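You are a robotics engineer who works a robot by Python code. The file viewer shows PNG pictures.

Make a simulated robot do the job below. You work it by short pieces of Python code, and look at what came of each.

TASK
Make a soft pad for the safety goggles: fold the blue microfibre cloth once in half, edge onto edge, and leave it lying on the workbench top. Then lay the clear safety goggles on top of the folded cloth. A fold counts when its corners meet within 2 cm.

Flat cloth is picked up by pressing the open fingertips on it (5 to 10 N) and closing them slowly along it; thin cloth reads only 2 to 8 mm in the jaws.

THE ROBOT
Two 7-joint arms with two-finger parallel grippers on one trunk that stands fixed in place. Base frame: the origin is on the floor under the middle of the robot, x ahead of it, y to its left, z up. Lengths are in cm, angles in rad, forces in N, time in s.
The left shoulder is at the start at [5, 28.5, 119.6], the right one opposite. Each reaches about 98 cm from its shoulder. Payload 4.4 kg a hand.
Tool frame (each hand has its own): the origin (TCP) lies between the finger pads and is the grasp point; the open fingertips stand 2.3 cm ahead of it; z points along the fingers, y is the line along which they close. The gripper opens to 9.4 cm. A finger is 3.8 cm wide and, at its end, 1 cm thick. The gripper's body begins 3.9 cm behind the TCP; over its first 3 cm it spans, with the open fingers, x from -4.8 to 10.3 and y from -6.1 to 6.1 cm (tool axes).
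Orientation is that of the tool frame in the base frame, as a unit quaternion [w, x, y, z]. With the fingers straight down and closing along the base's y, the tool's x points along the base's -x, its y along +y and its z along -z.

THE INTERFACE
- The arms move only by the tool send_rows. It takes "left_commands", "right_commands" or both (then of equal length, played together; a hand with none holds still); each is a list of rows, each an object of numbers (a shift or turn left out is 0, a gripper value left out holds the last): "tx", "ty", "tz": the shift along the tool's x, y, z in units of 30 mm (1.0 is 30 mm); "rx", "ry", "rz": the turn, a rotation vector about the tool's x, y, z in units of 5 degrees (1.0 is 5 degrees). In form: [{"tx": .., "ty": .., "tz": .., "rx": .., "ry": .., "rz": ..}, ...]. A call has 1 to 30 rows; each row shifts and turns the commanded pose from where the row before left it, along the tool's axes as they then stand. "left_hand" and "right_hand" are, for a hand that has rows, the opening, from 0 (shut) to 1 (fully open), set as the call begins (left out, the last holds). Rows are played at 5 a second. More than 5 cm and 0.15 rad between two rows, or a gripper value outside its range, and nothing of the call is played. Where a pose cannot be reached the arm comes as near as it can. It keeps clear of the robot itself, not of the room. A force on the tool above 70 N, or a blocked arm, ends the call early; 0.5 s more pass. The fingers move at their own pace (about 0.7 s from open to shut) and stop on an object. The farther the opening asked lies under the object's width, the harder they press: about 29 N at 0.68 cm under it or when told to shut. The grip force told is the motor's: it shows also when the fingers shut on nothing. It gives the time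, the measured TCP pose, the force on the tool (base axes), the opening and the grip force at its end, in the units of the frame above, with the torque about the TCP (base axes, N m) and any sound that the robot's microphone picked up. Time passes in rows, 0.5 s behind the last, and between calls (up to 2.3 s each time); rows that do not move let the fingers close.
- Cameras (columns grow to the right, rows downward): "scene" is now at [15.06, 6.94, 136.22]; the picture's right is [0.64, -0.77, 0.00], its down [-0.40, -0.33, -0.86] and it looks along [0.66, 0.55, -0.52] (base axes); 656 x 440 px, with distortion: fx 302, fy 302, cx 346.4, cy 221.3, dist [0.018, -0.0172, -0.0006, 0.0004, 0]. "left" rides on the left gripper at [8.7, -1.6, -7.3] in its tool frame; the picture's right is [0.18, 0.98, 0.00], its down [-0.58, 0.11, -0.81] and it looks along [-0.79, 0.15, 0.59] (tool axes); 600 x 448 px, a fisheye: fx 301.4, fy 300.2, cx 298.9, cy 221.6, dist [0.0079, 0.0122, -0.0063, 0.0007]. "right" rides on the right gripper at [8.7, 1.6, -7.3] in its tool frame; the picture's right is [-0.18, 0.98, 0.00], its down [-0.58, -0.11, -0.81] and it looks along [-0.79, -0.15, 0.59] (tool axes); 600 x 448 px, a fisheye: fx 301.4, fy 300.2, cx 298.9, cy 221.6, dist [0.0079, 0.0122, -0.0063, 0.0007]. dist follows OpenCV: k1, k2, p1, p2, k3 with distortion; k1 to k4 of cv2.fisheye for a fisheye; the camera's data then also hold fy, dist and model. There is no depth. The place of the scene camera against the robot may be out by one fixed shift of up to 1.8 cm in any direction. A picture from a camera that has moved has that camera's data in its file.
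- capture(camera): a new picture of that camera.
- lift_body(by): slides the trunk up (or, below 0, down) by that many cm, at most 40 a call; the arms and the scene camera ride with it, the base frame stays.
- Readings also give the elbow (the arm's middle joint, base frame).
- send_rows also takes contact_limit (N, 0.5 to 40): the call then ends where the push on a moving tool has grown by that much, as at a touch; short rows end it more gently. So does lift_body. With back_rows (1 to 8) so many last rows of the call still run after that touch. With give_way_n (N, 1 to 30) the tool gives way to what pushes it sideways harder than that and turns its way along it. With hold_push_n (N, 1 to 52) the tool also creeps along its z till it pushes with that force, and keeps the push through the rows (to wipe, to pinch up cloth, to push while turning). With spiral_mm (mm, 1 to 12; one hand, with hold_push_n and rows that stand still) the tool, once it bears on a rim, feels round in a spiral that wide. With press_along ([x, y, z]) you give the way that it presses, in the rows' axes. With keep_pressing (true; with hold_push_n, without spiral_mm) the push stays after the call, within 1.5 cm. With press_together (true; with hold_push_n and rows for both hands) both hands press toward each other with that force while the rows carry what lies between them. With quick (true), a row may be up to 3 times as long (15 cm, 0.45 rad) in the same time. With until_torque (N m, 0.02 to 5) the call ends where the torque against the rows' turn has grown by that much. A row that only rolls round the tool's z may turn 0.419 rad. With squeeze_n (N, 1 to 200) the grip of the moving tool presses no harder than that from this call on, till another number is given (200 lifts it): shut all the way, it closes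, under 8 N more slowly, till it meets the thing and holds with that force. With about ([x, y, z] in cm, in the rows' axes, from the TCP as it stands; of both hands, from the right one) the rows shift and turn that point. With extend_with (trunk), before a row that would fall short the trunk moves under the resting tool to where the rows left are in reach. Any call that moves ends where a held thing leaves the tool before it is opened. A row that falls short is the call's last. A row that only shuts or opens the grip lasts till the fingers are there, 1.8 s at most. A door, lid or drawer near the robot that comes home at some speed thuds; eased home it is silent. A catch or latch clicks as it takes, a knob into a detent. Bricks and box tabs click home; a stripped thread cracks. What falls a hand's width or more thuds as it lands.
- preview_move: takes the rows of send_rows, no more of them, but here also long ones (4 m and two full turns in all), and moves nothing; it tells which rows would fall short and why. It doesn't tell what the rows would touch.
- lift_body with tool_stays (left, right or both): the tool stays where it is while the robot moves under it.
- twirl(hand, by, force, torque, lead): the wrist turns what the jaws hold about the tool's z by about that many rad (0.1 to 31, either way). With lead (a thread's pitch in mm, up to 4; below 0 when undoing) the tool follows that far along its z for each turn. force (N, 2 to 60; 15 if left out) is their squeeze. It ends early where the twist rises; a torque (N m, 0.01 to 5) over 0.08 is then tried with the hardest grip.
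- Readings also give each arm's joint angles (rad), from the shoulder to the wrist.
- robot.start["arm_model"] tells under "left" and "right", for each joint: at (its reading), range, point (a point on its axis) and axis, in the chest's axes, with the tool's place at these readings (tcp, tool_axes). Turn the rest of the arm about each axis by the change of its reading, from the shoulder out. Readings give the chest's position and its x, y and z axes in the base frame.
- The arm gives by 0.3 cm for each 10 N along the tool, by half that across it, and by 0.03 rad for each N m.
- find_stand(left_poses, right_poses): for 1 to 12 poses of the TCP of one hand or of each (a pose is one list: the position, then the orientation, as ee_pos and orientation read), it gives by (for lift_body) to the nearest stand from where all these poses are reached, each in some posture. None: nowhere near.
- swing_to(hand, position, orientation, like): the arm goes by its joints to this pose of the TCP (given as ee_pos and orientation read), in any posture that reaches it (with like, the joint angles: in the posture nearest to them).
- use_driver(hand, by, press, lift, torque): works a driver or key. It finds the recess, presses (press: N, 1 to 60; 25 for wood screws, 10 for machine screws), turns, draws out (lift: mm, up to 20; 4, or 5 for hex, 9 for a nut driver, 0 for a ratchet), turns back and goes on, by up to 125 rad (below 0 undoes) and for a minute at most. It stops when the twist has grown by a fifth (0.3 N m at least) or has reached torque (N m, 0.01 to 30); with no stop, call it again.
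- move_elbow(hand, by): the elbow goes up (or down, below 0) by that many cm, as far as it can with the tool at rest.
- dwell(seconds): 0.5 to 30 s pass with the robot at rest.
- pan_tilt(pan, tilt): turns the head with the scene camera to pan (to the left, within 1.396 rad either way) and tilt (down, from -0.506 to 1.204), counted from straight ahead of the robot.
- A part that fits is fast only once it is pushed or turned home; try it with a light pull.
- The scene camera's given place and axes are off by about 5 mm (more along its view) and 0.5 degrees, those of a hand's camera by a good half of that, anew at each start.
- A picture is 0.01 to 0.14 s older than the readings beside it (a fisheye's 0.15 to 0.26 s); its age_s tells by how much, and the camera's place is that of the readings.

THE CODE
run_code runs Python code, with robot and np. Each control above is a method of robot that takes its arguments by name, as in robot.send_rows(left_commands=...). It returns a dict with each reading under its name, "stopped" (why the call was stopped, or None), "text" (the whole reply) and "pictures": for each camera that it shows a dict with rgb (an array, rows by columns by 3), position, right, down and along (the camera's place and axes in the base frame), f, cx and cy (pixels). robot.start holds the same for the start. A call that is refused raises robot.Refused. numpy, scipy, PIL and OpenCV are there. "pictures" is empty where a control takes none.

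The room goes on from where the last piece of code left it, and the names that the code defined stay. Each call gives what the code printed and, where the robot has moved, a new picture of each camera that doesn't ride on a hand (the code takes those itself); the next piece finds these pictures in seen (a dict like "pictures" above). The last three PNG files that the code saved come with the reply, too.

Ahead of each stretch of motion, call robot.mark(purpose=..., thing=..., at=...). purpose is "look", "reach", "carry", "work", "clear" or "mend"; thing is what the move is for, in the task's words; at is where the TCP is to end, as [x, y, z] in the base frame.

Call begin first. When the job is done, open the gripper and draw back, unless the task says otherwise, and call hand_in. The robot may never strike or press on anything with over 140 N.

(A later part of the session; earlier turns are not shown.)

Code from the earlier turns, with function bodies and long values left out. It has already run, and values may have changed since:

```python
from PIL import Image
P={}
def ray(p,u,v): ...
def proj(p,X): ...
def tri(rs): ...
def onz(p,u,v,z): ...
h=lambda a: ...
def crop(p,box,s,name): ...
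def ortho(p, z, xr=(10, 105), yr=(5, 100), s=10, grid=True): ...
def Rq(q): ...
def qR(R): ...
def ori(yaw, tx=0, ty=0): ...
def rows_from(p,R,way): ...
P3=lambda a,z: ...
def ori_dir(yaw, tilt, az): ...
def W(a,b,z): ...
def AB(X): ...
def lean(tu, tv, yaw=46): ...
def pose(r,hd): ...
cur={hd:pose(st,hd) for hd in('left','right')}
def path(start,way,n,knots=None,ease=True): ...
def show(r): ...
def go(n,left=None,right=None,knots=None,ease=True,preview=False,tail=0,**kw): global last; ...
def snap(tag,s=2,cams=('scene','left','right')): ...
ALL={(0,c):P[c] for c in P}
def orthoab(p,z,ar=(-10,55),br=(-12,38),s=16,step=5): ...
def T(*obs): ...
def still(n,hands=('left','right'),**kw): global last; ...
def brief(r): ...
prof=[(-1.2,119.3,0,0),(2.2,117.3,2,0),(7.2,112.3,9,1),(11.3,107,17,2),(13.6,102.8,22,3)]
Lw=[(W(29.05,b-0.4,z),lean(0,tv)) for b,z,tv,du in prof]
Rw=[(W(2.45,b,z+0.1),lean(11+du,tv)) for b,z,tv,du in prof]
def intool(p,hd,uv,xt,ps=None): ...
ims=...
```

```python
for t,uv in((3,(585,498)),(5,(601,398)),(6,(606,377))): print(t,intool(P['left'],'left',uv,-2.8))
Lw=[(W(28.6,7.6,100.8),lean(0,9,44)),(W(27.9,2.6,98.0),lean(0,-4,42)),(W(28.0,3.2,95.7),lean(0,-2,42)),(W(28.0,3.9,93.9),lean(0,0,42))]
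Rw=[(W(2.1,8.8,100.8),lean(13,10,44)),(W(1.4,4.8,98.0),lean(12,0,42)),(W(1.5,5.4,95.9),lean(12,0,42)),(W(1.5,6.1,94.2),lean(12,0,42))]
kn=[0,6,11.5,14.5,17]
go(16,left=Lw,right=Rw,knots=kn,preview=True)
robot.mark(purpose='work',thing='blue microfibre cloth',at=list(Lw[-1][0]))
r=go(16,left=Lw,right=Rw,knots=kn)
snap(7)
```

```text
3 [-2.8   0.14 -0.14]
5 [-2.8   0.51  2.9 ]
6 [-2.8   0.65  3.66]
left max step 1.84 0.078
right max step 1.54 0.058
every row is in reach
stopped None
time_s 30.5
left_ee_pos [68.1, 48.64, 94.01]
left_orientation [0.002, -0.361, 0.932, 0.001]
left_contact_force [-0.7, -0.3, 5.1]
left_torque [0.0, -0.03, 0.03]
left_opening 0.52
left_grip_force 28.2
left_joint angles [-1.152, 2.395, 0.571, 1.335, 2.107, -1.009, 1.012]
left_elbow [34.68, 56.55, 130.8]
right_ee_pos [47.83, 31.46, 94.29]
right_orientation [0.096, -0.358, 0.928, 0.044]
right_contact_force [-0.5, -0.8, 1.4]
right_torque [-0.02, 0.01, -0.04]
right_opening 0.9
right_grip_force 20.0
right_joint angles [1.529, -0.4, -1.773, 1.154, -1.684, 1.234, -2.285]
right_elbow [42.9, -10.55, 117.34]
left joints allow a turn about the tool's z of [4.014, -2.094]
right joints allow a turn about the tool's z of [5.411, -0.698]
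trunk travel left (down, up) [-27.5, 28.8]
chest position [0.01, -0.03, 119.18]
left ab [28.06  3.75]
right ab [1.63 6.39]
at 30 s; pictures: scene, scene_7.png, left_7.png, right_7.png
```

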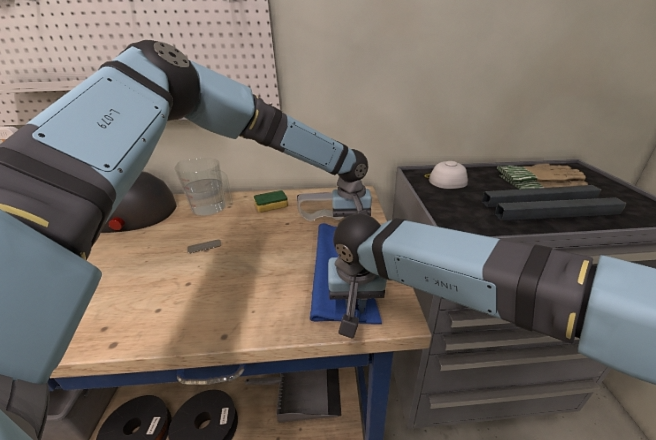

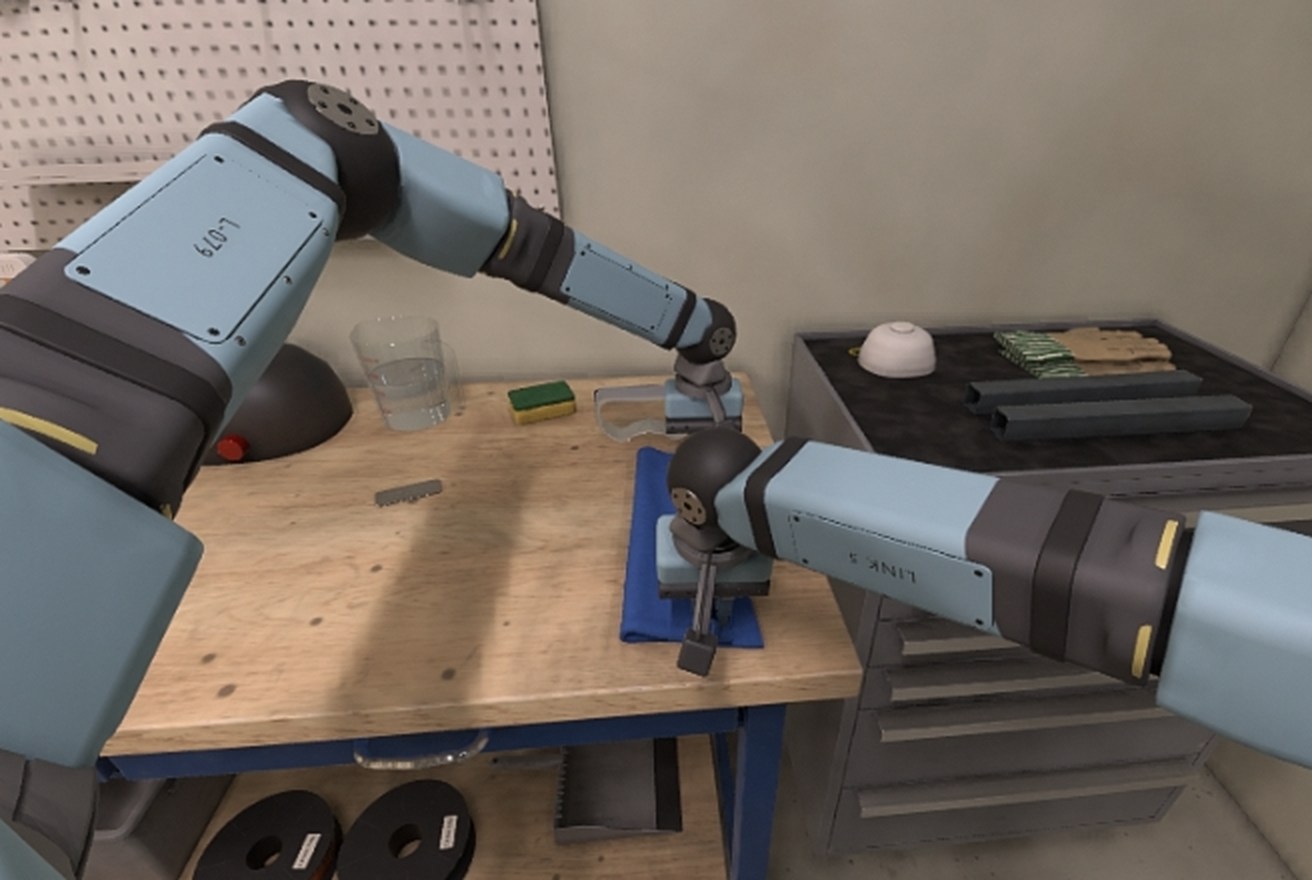

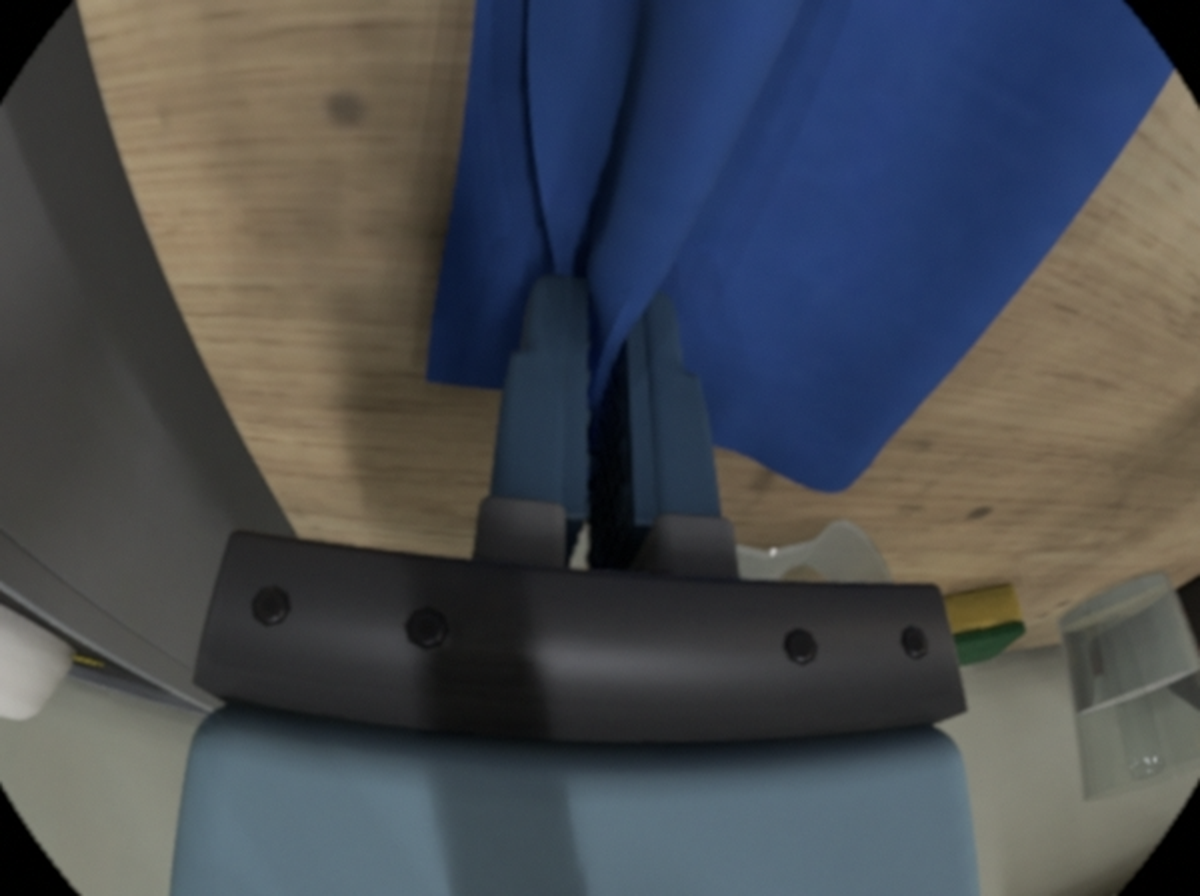

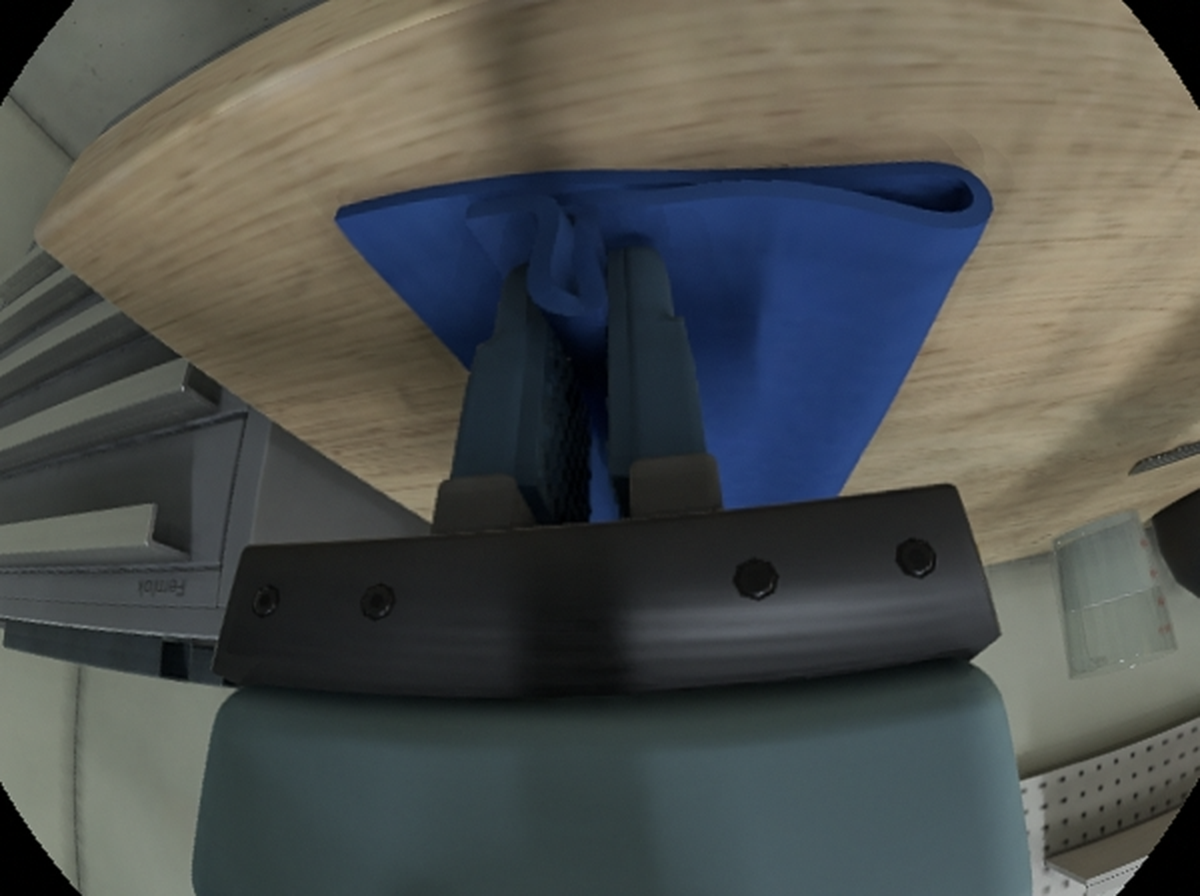

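```python
def cropg(p,box,s,name,gain=1.8):
    a=np.clip((p['rgb'].astype(float)/255)**0.8*gain,0,1)
    im=Image.fromarray((a*255).astype(np.uint8)).crop(box); im.resize((im.width*s,im.height*s),Image.BICUBIC).save(name)
cropg(P['left'],(190,0,450,270),4,'a.png')
cropg(P['right'],(150,60,400,270),5,'b.png')
Image.fromarray(np.hstack([orthoab(P['left'],91.0,ar=(-8,40),br=(-10,25),s=20),orthoab(P['right'],91.0,ar=(-8,40),br=(-10,25),s=20)])).save('c.png')
```

```text
at 30 s; pictures: a.png, b.png, c.png
```

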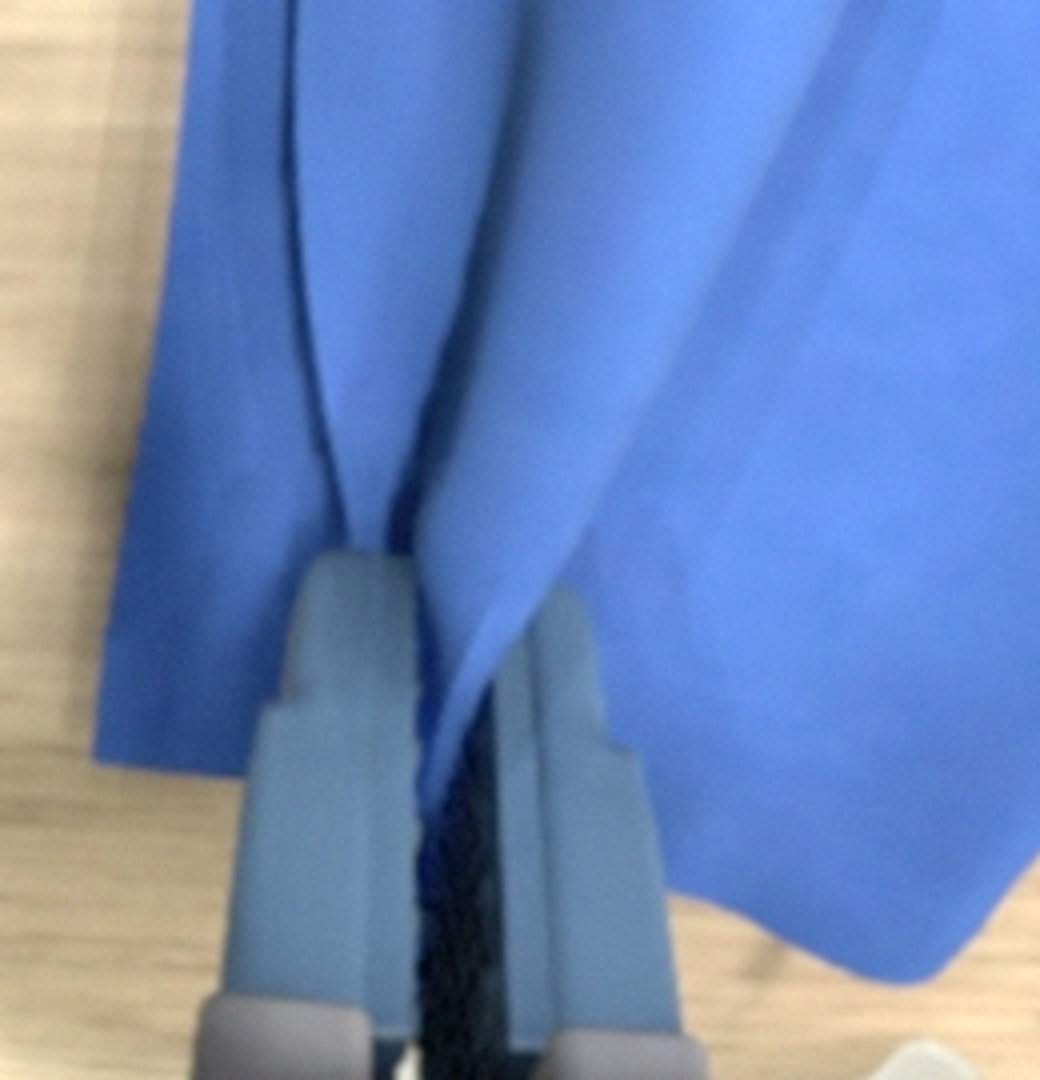

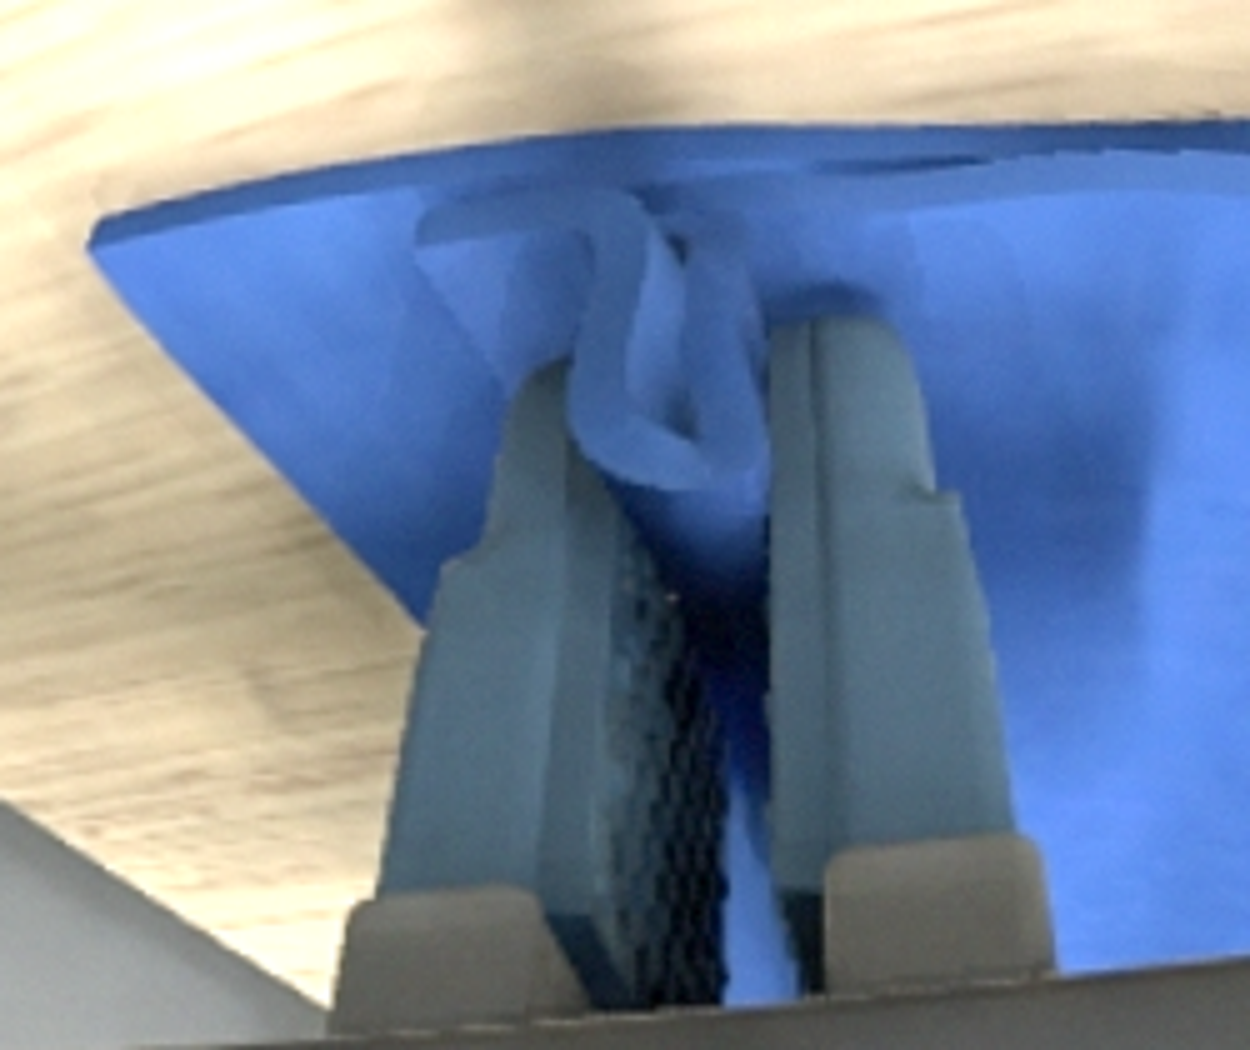

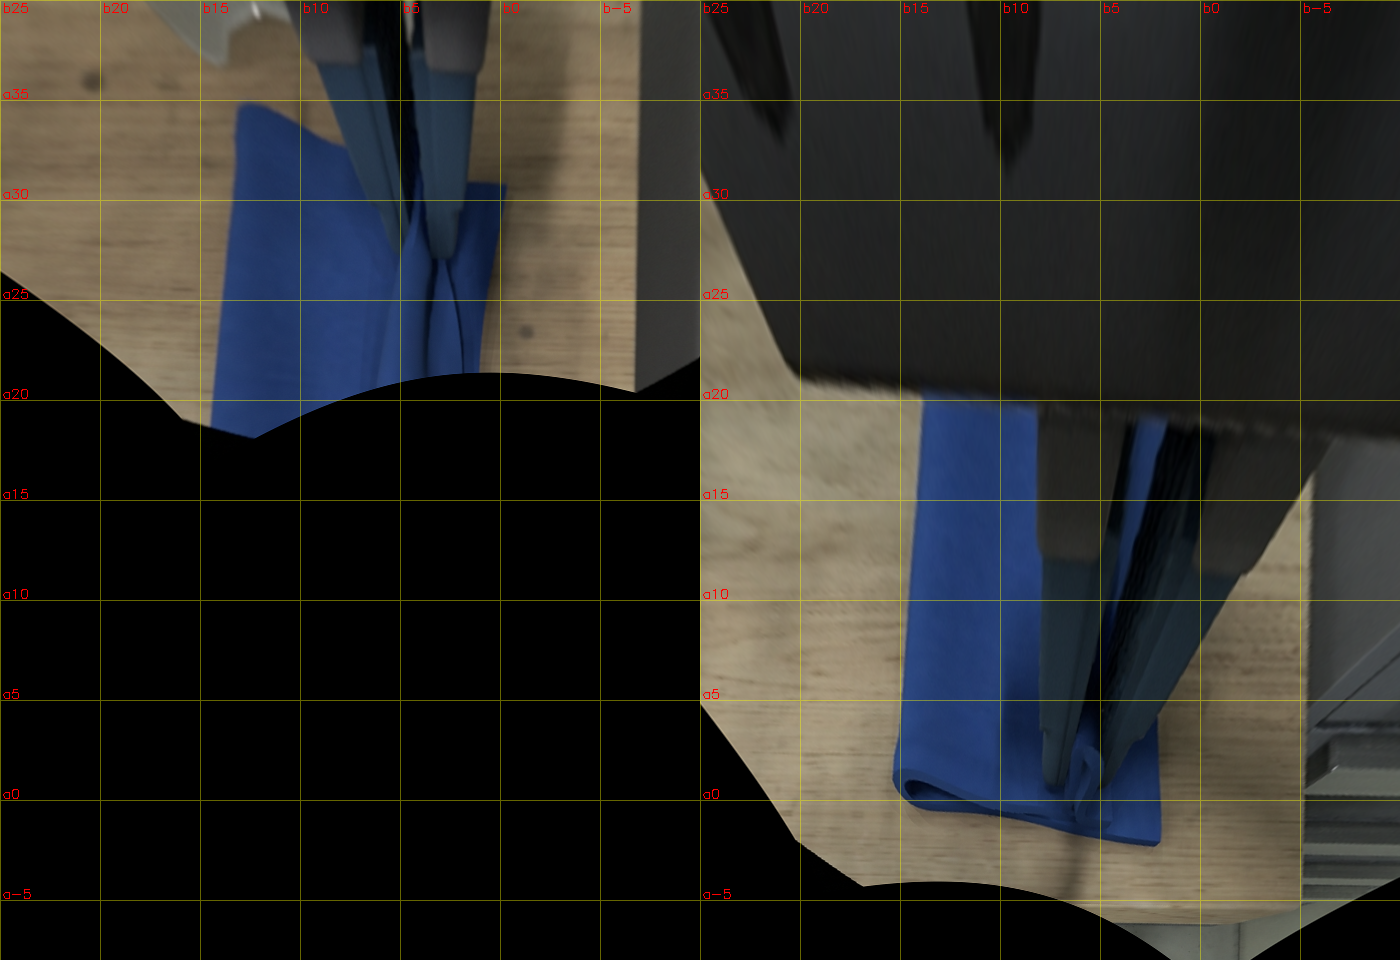

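```python
Lw=[(W(27.7,3.9,96.8),lean(0,-6,42)),(W(27.2,2.8,99.2),lean(0,-22,42))]
go(7,left=Lw,preview=True)
robot.mark(purpose='mend',thing='blue microfibre cloth',at=list(Lw[-1][0]))
r=go(7,left=Lw)
snap(8)
cropg(P['left'],(190,0,450,270),4,'a.png')
```

```text
left max step 1.09 0.081
every row is in reach
stopped None
time_s 32.4
left_ee_pos [68.12, 47.51, 98.96]
left_orientation [0.08, -0.351, 0.917, -0.174]
left_contact_force [-1.4, -0.6, -0.3]
left_torque [0.09, 0.06, 0.02]
left_opening 0.52
left_grip_force 28.0
left_joint angles [-1.051, 2.225, 0.618, 1.475, 2.211, -0.775, 0.899]
left_elbow [28.71, 61.12, 131.29]
right_ee_pos [47.87, 31.47, 94.28]
right_orientation [0.096, -0.358, 0.928, 0.044]
right_contact_force [-0.7, 0.0, 1.0]
right_torque [-0.01, 0.03, -0.01]
right_opening 0.9
right_grip_force 20.4
right_joint angles [1.529, -0.4, -1.775, 1.154, -1.684, 1.234, -2.285]
right_elbow [42.78, -10.39, 117.23]
left joints allow a turn about the tool's z of [3.84, -2.443]
trunk travel left (down, up) [-27.5, 28.8]
chest position [-0.02, 0.04, 119.37]
left ab [27.27  2.95]
right ab [1.66 6.37]
at 33 s; pictures: scene, left_8.png, right_8.png, a.png
```

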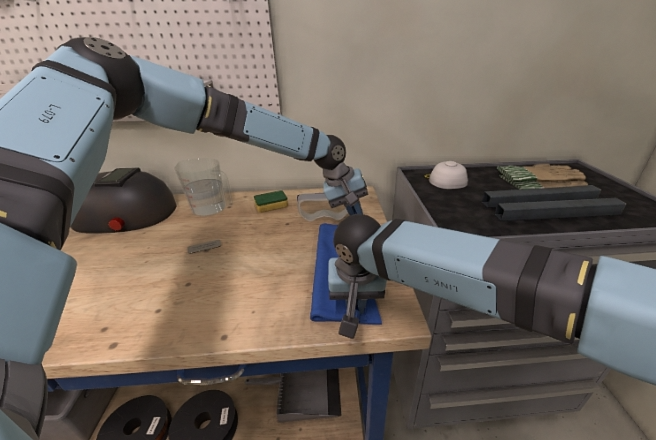

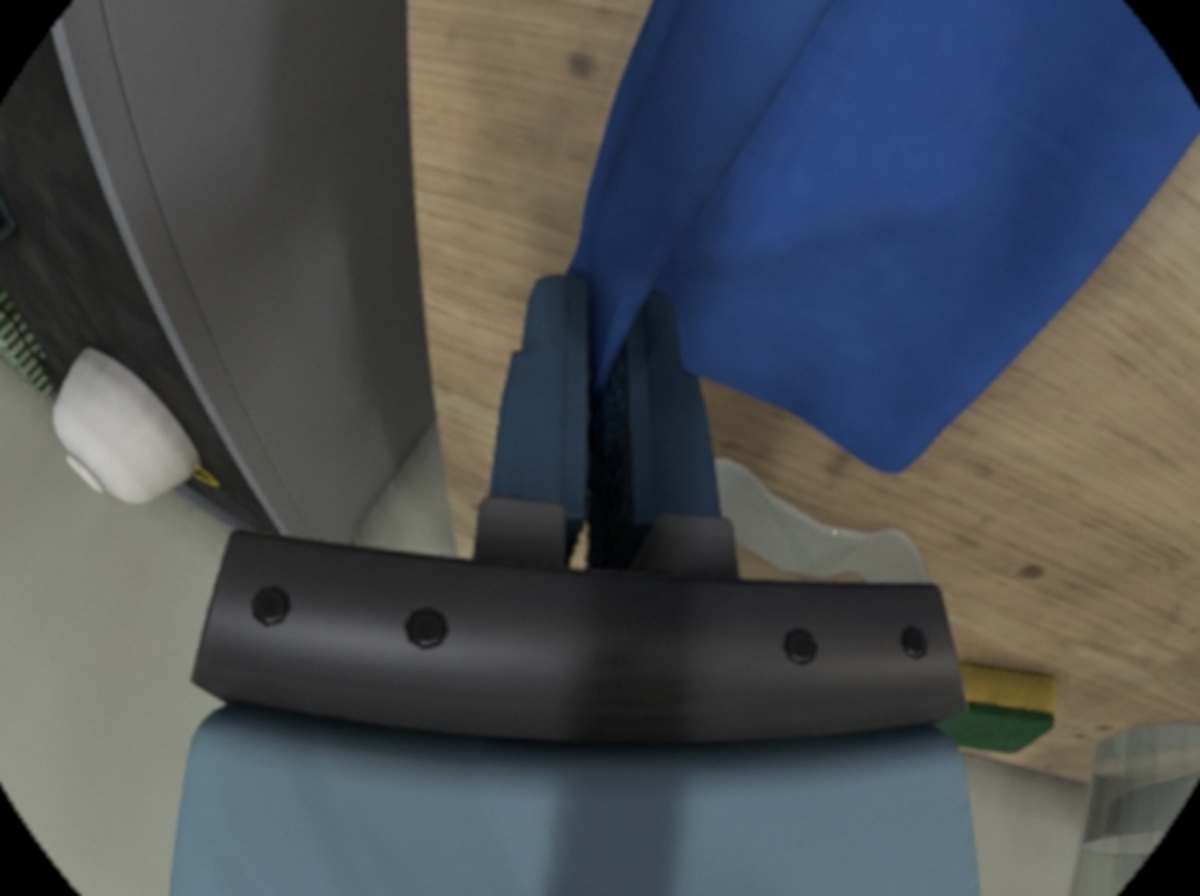

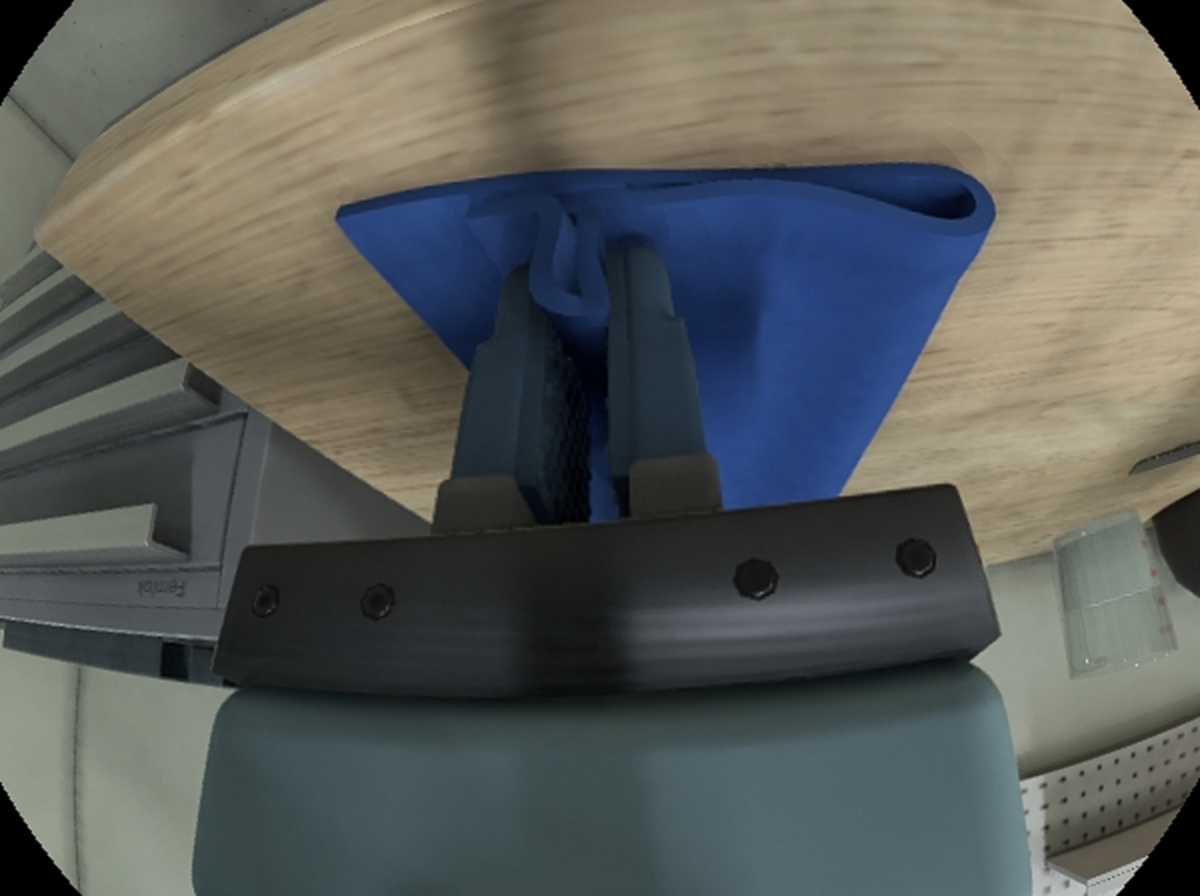

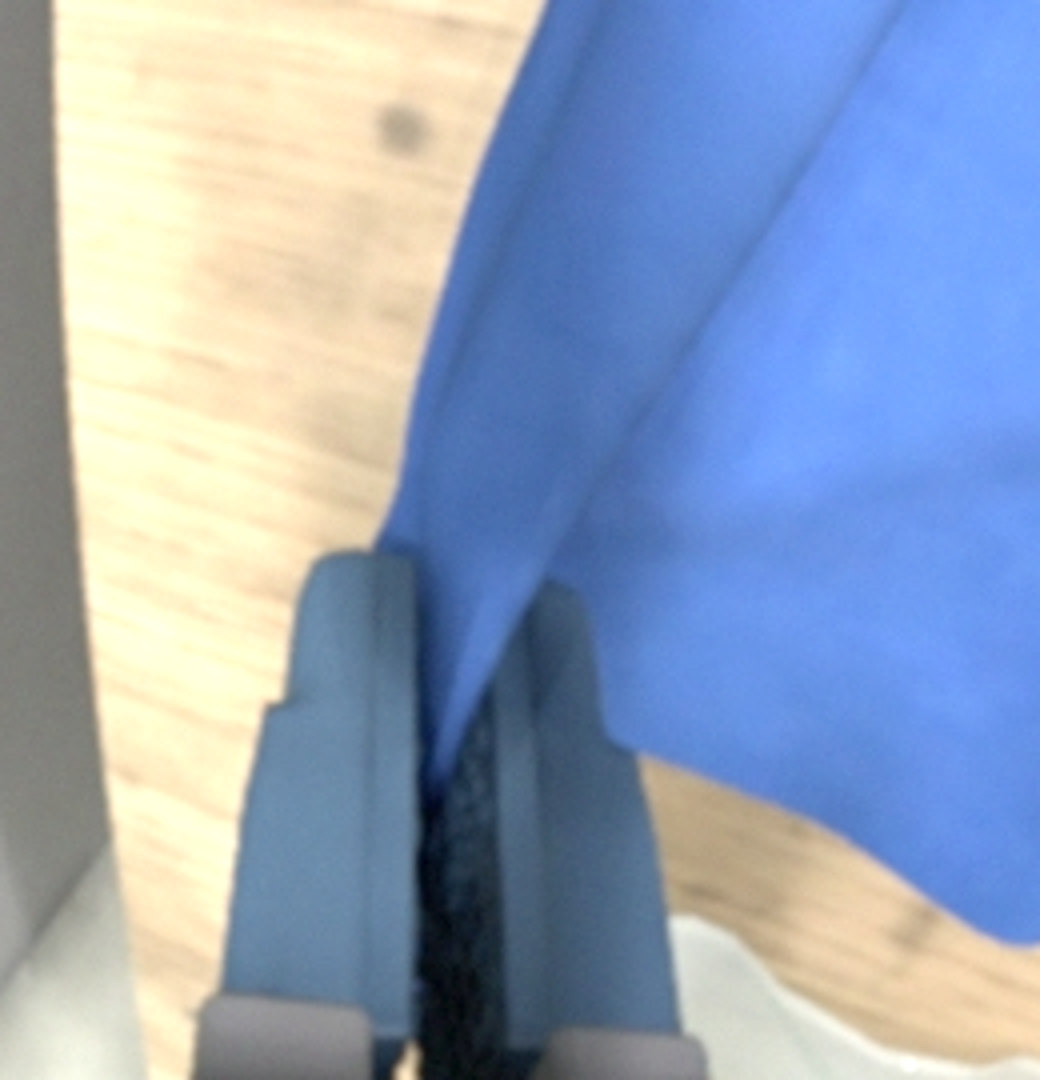

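```python
Lw=[(W(27.5,2.9,97.2),lean(0,-23,42)),(W(27.8,4.1,95.2),lean(0,-16,42)),(W(27.9,4.2,93.85),lean(0,0,42))]
kn=[0,2,5,8.5]
go(9,left=Lw,knots=kn,preview=True)
robot.mark(purpose='mend',thing='blue microfibre cloth',at=list(Lw[-1][0]))
r=go(9,left=Lw,knots=kn)
snap(9,cams=('left',))
cropg(P['left'],(190,0,450,270),4,'a.png')
```

```text
left max step 1.06 0.084
every row is in reach
stopped None
time_s 34.8
left_ee_pos [67.59, 48.73, 94.13]
left_orientation [0.002, -0.357, 0.934, -0.002]
left_contact_force [0.5, -0.6, 1.8]
left_torque [-0.09, -0.07, 0.05]
left_opening 0.52
left_grip_force 28.1
left_joint angles [-1.108, 2.429, 0.469, 1.354, 2.19, -0.951, 0.972]
left_elbow [34.71, 55.15, 132.25]
right_ee_pos [47.85, 31.47, 94.28]
right_orientation [0.096, -0.358, 0.928, 0.044]
right_contact_force [0.9, 0.3, 0.6]
right_torque [0.01, -0.01, -0.04]
right_opening 0.9
right_grip_force 19.9
right_joint angles [1.527, -0.401, -1.777, 1.154, -1.686, 1.232, -2.285]
right_elbow [42.98, -10.01, 117.54]
left joints allow a turn about the tool's z of [4.014, -2.094]
trunk travel left (down, up) [-27.5, 28.8]
chest position [0.03, -0.04, 119.61]
left ab [27.77  4.18]
right ab [1.65 6.39]
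at 35 s; pictures: scene, left_9.png, a.png
```

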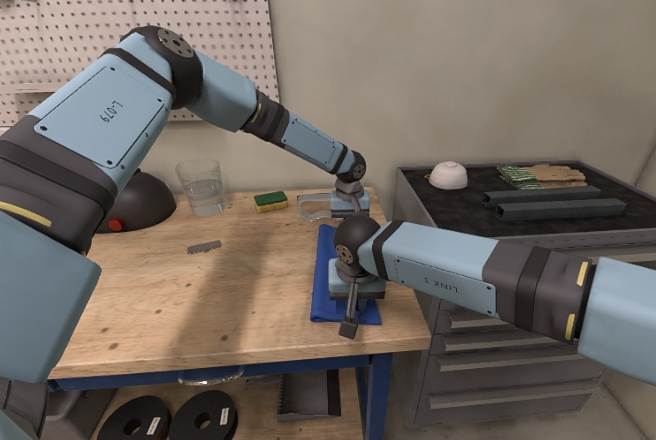

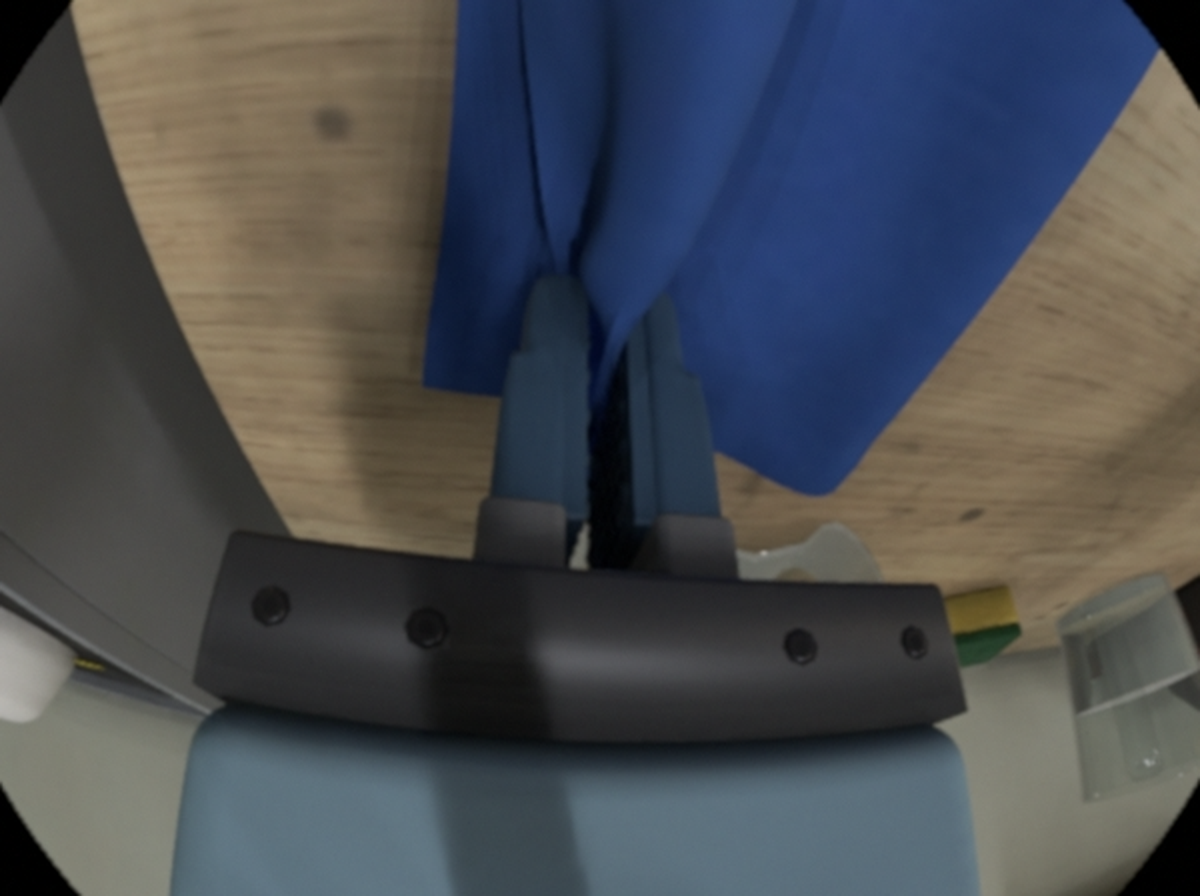

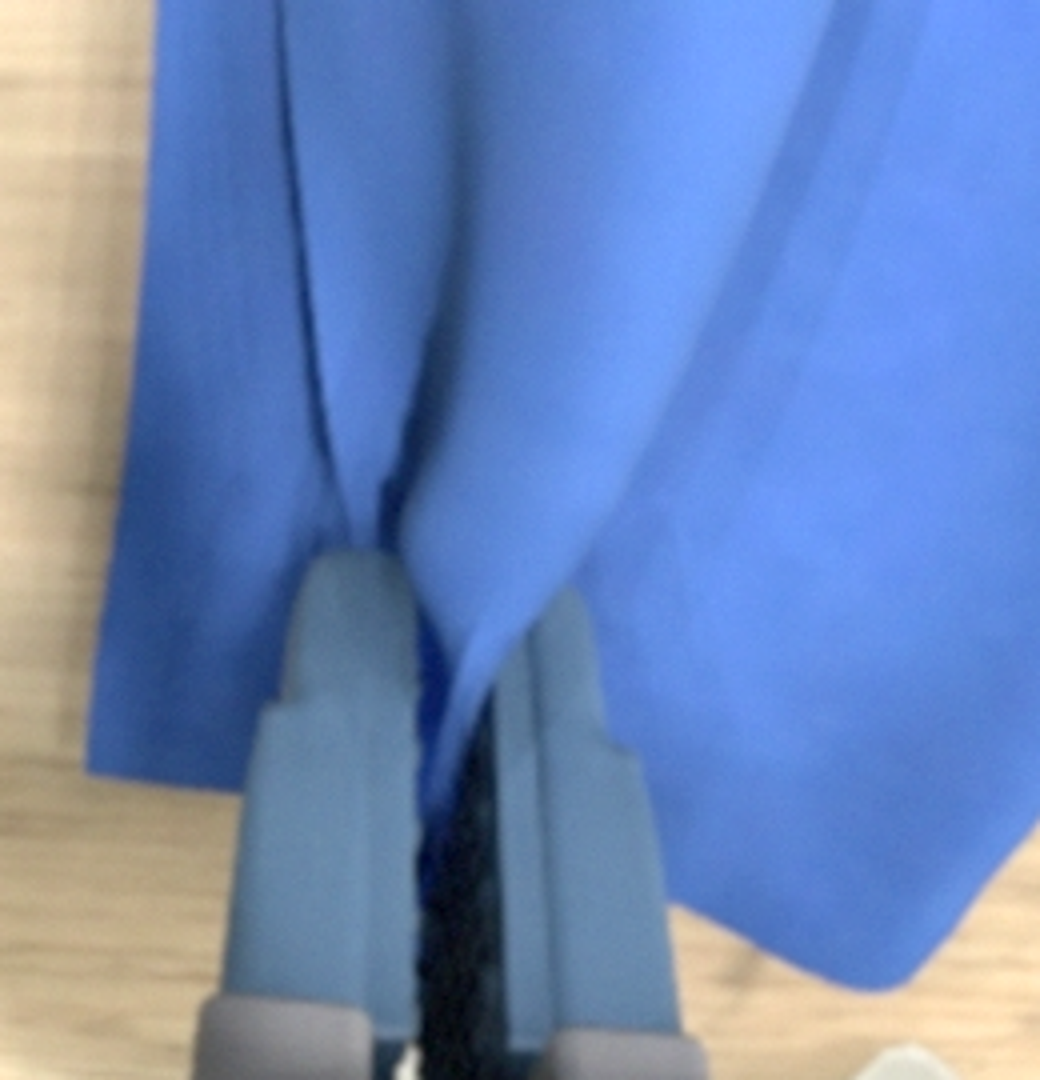

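```python
robot.mark(purpose='work',thing='blue microfibre cloth',at=list(W(27.8,4.3,93.3)))
r=robot.send_rows(left_commands=[{'ty':0.035}]*2+[{'ty':0}]*3,right_commands=[{'ty':0}]*5,left_hand=0.125,right_hand=0.135,hold_push_n=3)
for hd in cur: cur[hd]=pose(r,hd)
brief(r)
snap(10,cams=('left','right'))
cropg(P['left'],(190,0,450,270),4,'a.png')
cropg(P['right'],(150,60,400,270),4,'b.png')
```

```text
t 36.7 stopped None
  left ab [27.77  4.37] z 94.03 F [0.8, -0.5, 1.6] T [-0.02, 0.01, 0.0] open 1.11 grip 2.4
  right ab [1.65 6.36] z 94.03 F [-0.4, -0.1, 0.1] T [-0.02, -0.01, -0.02] open 1.3 grip 0.5
at 37 s; pictures: scene, right_10.png, a.png, b.png
```

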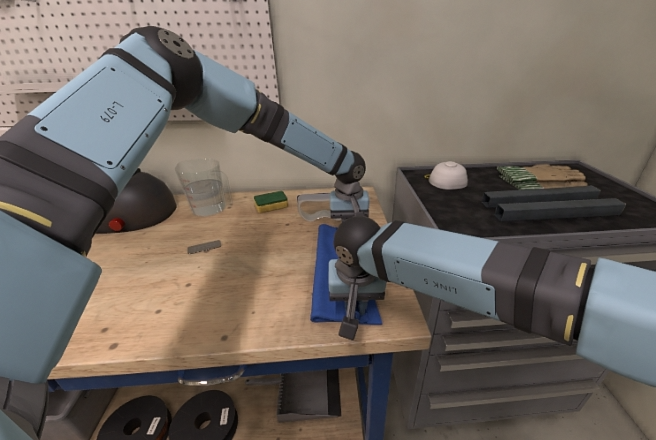

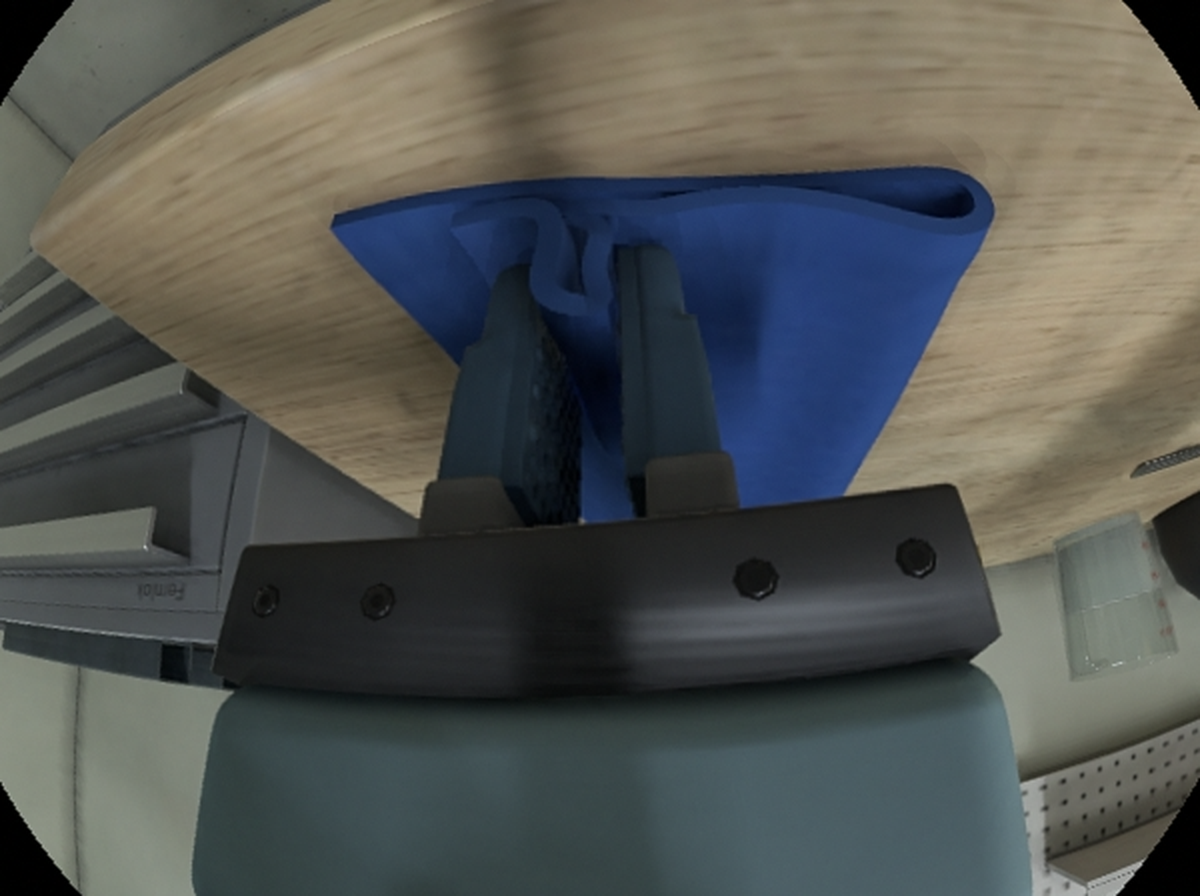

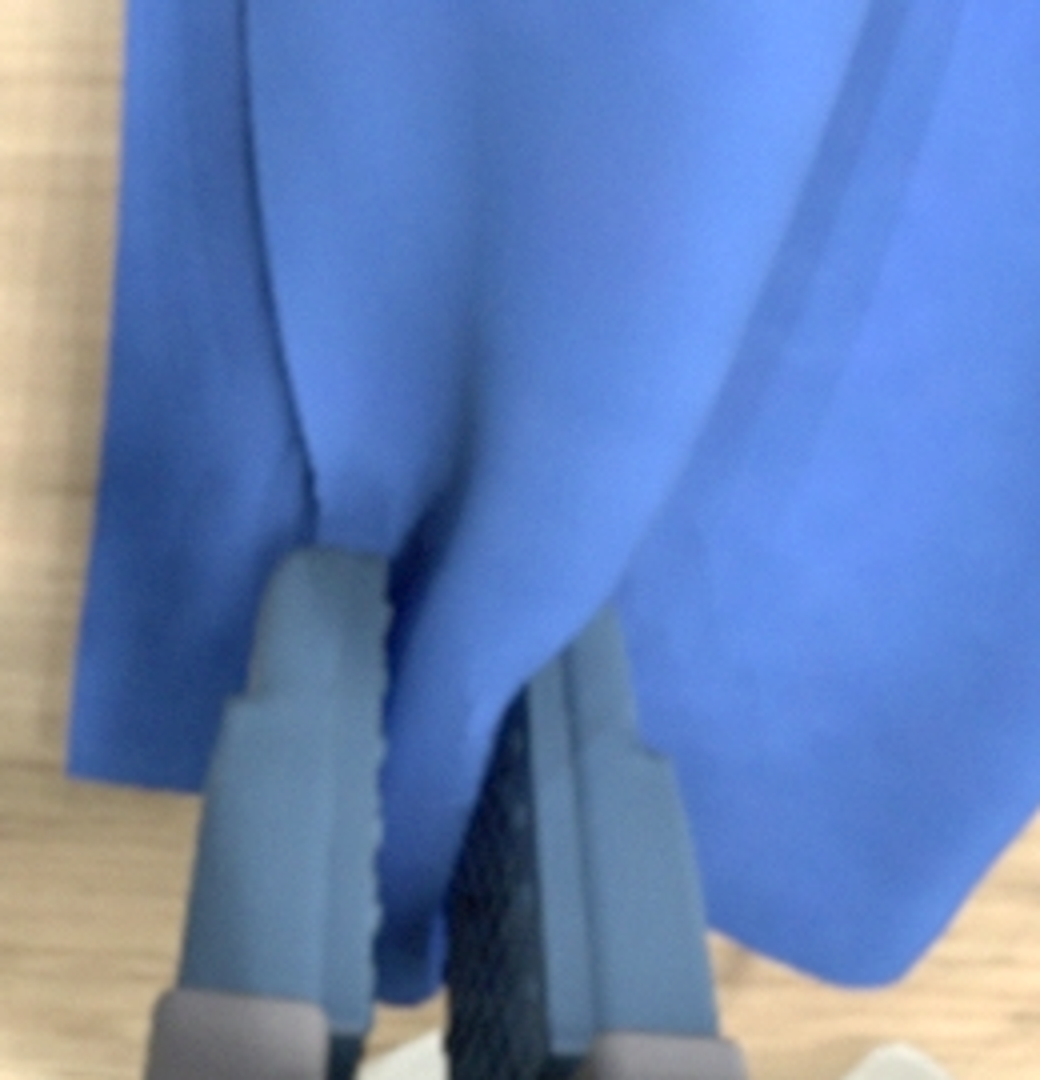

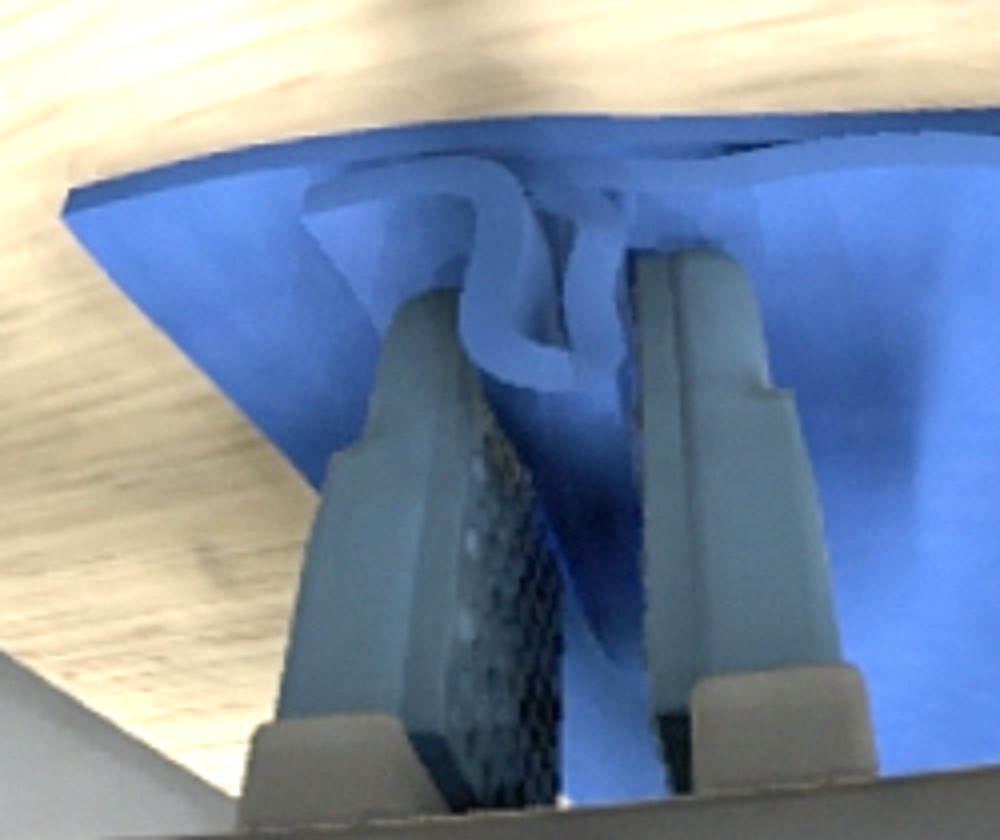

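```python
rows=[{'tz':0.06}]*2+[{'tz':0}]*3
r=robot.send_rows(left_commands=rows,right_commands=rows,hold_push_n=3)
for hd in cur: cur[hd]=pose(r,hd)
brief(r)
if min(r['left_contact_force'][2],r['right_contact_force'][2])>1.2:
    r=robot.send_rows(left_commands=[{'ty':-0.08}]*2+[{'ty':0}]*2,right_commands=[{'ty':-0.03}]*2+[{'ty':0}]*2,left_hand=0.62,right_hand=0.63,hold_push_n=2.5)
    for hd in cur: cur[hd]=pose(r,hd)
    brief(r)
snap(11,cams=('left','right'))
```

```text
t 37.9 stopped None
  left ab [27.82  4.42] z 93.74 F [1.1, 0.1, 1.6] T [0.02, -0.01, 0.0] open 1.08 grip 1.8
  right ab [1.62 6.29] z 93.69 F [-0.6, 0.2, 2.7] T [-0.02, -0.01, 0.0] open 1.3 grip 1.2
t 38.9 stopped None
  left ab [27.71  3.91] z 93.59 F [-0.4, 1.1, 3.3] T [-0.01, -0.02, 0.02] open 5.77 grip 0.0
  right ab [1.64 6.07] z 93.68 F [0.6, -1.1, 0.2] T [-0.05, 0.02, 0.02] open 5.93 grip 0.0
at 39 s; pictures: scene, left_11.png, right_11.png
```

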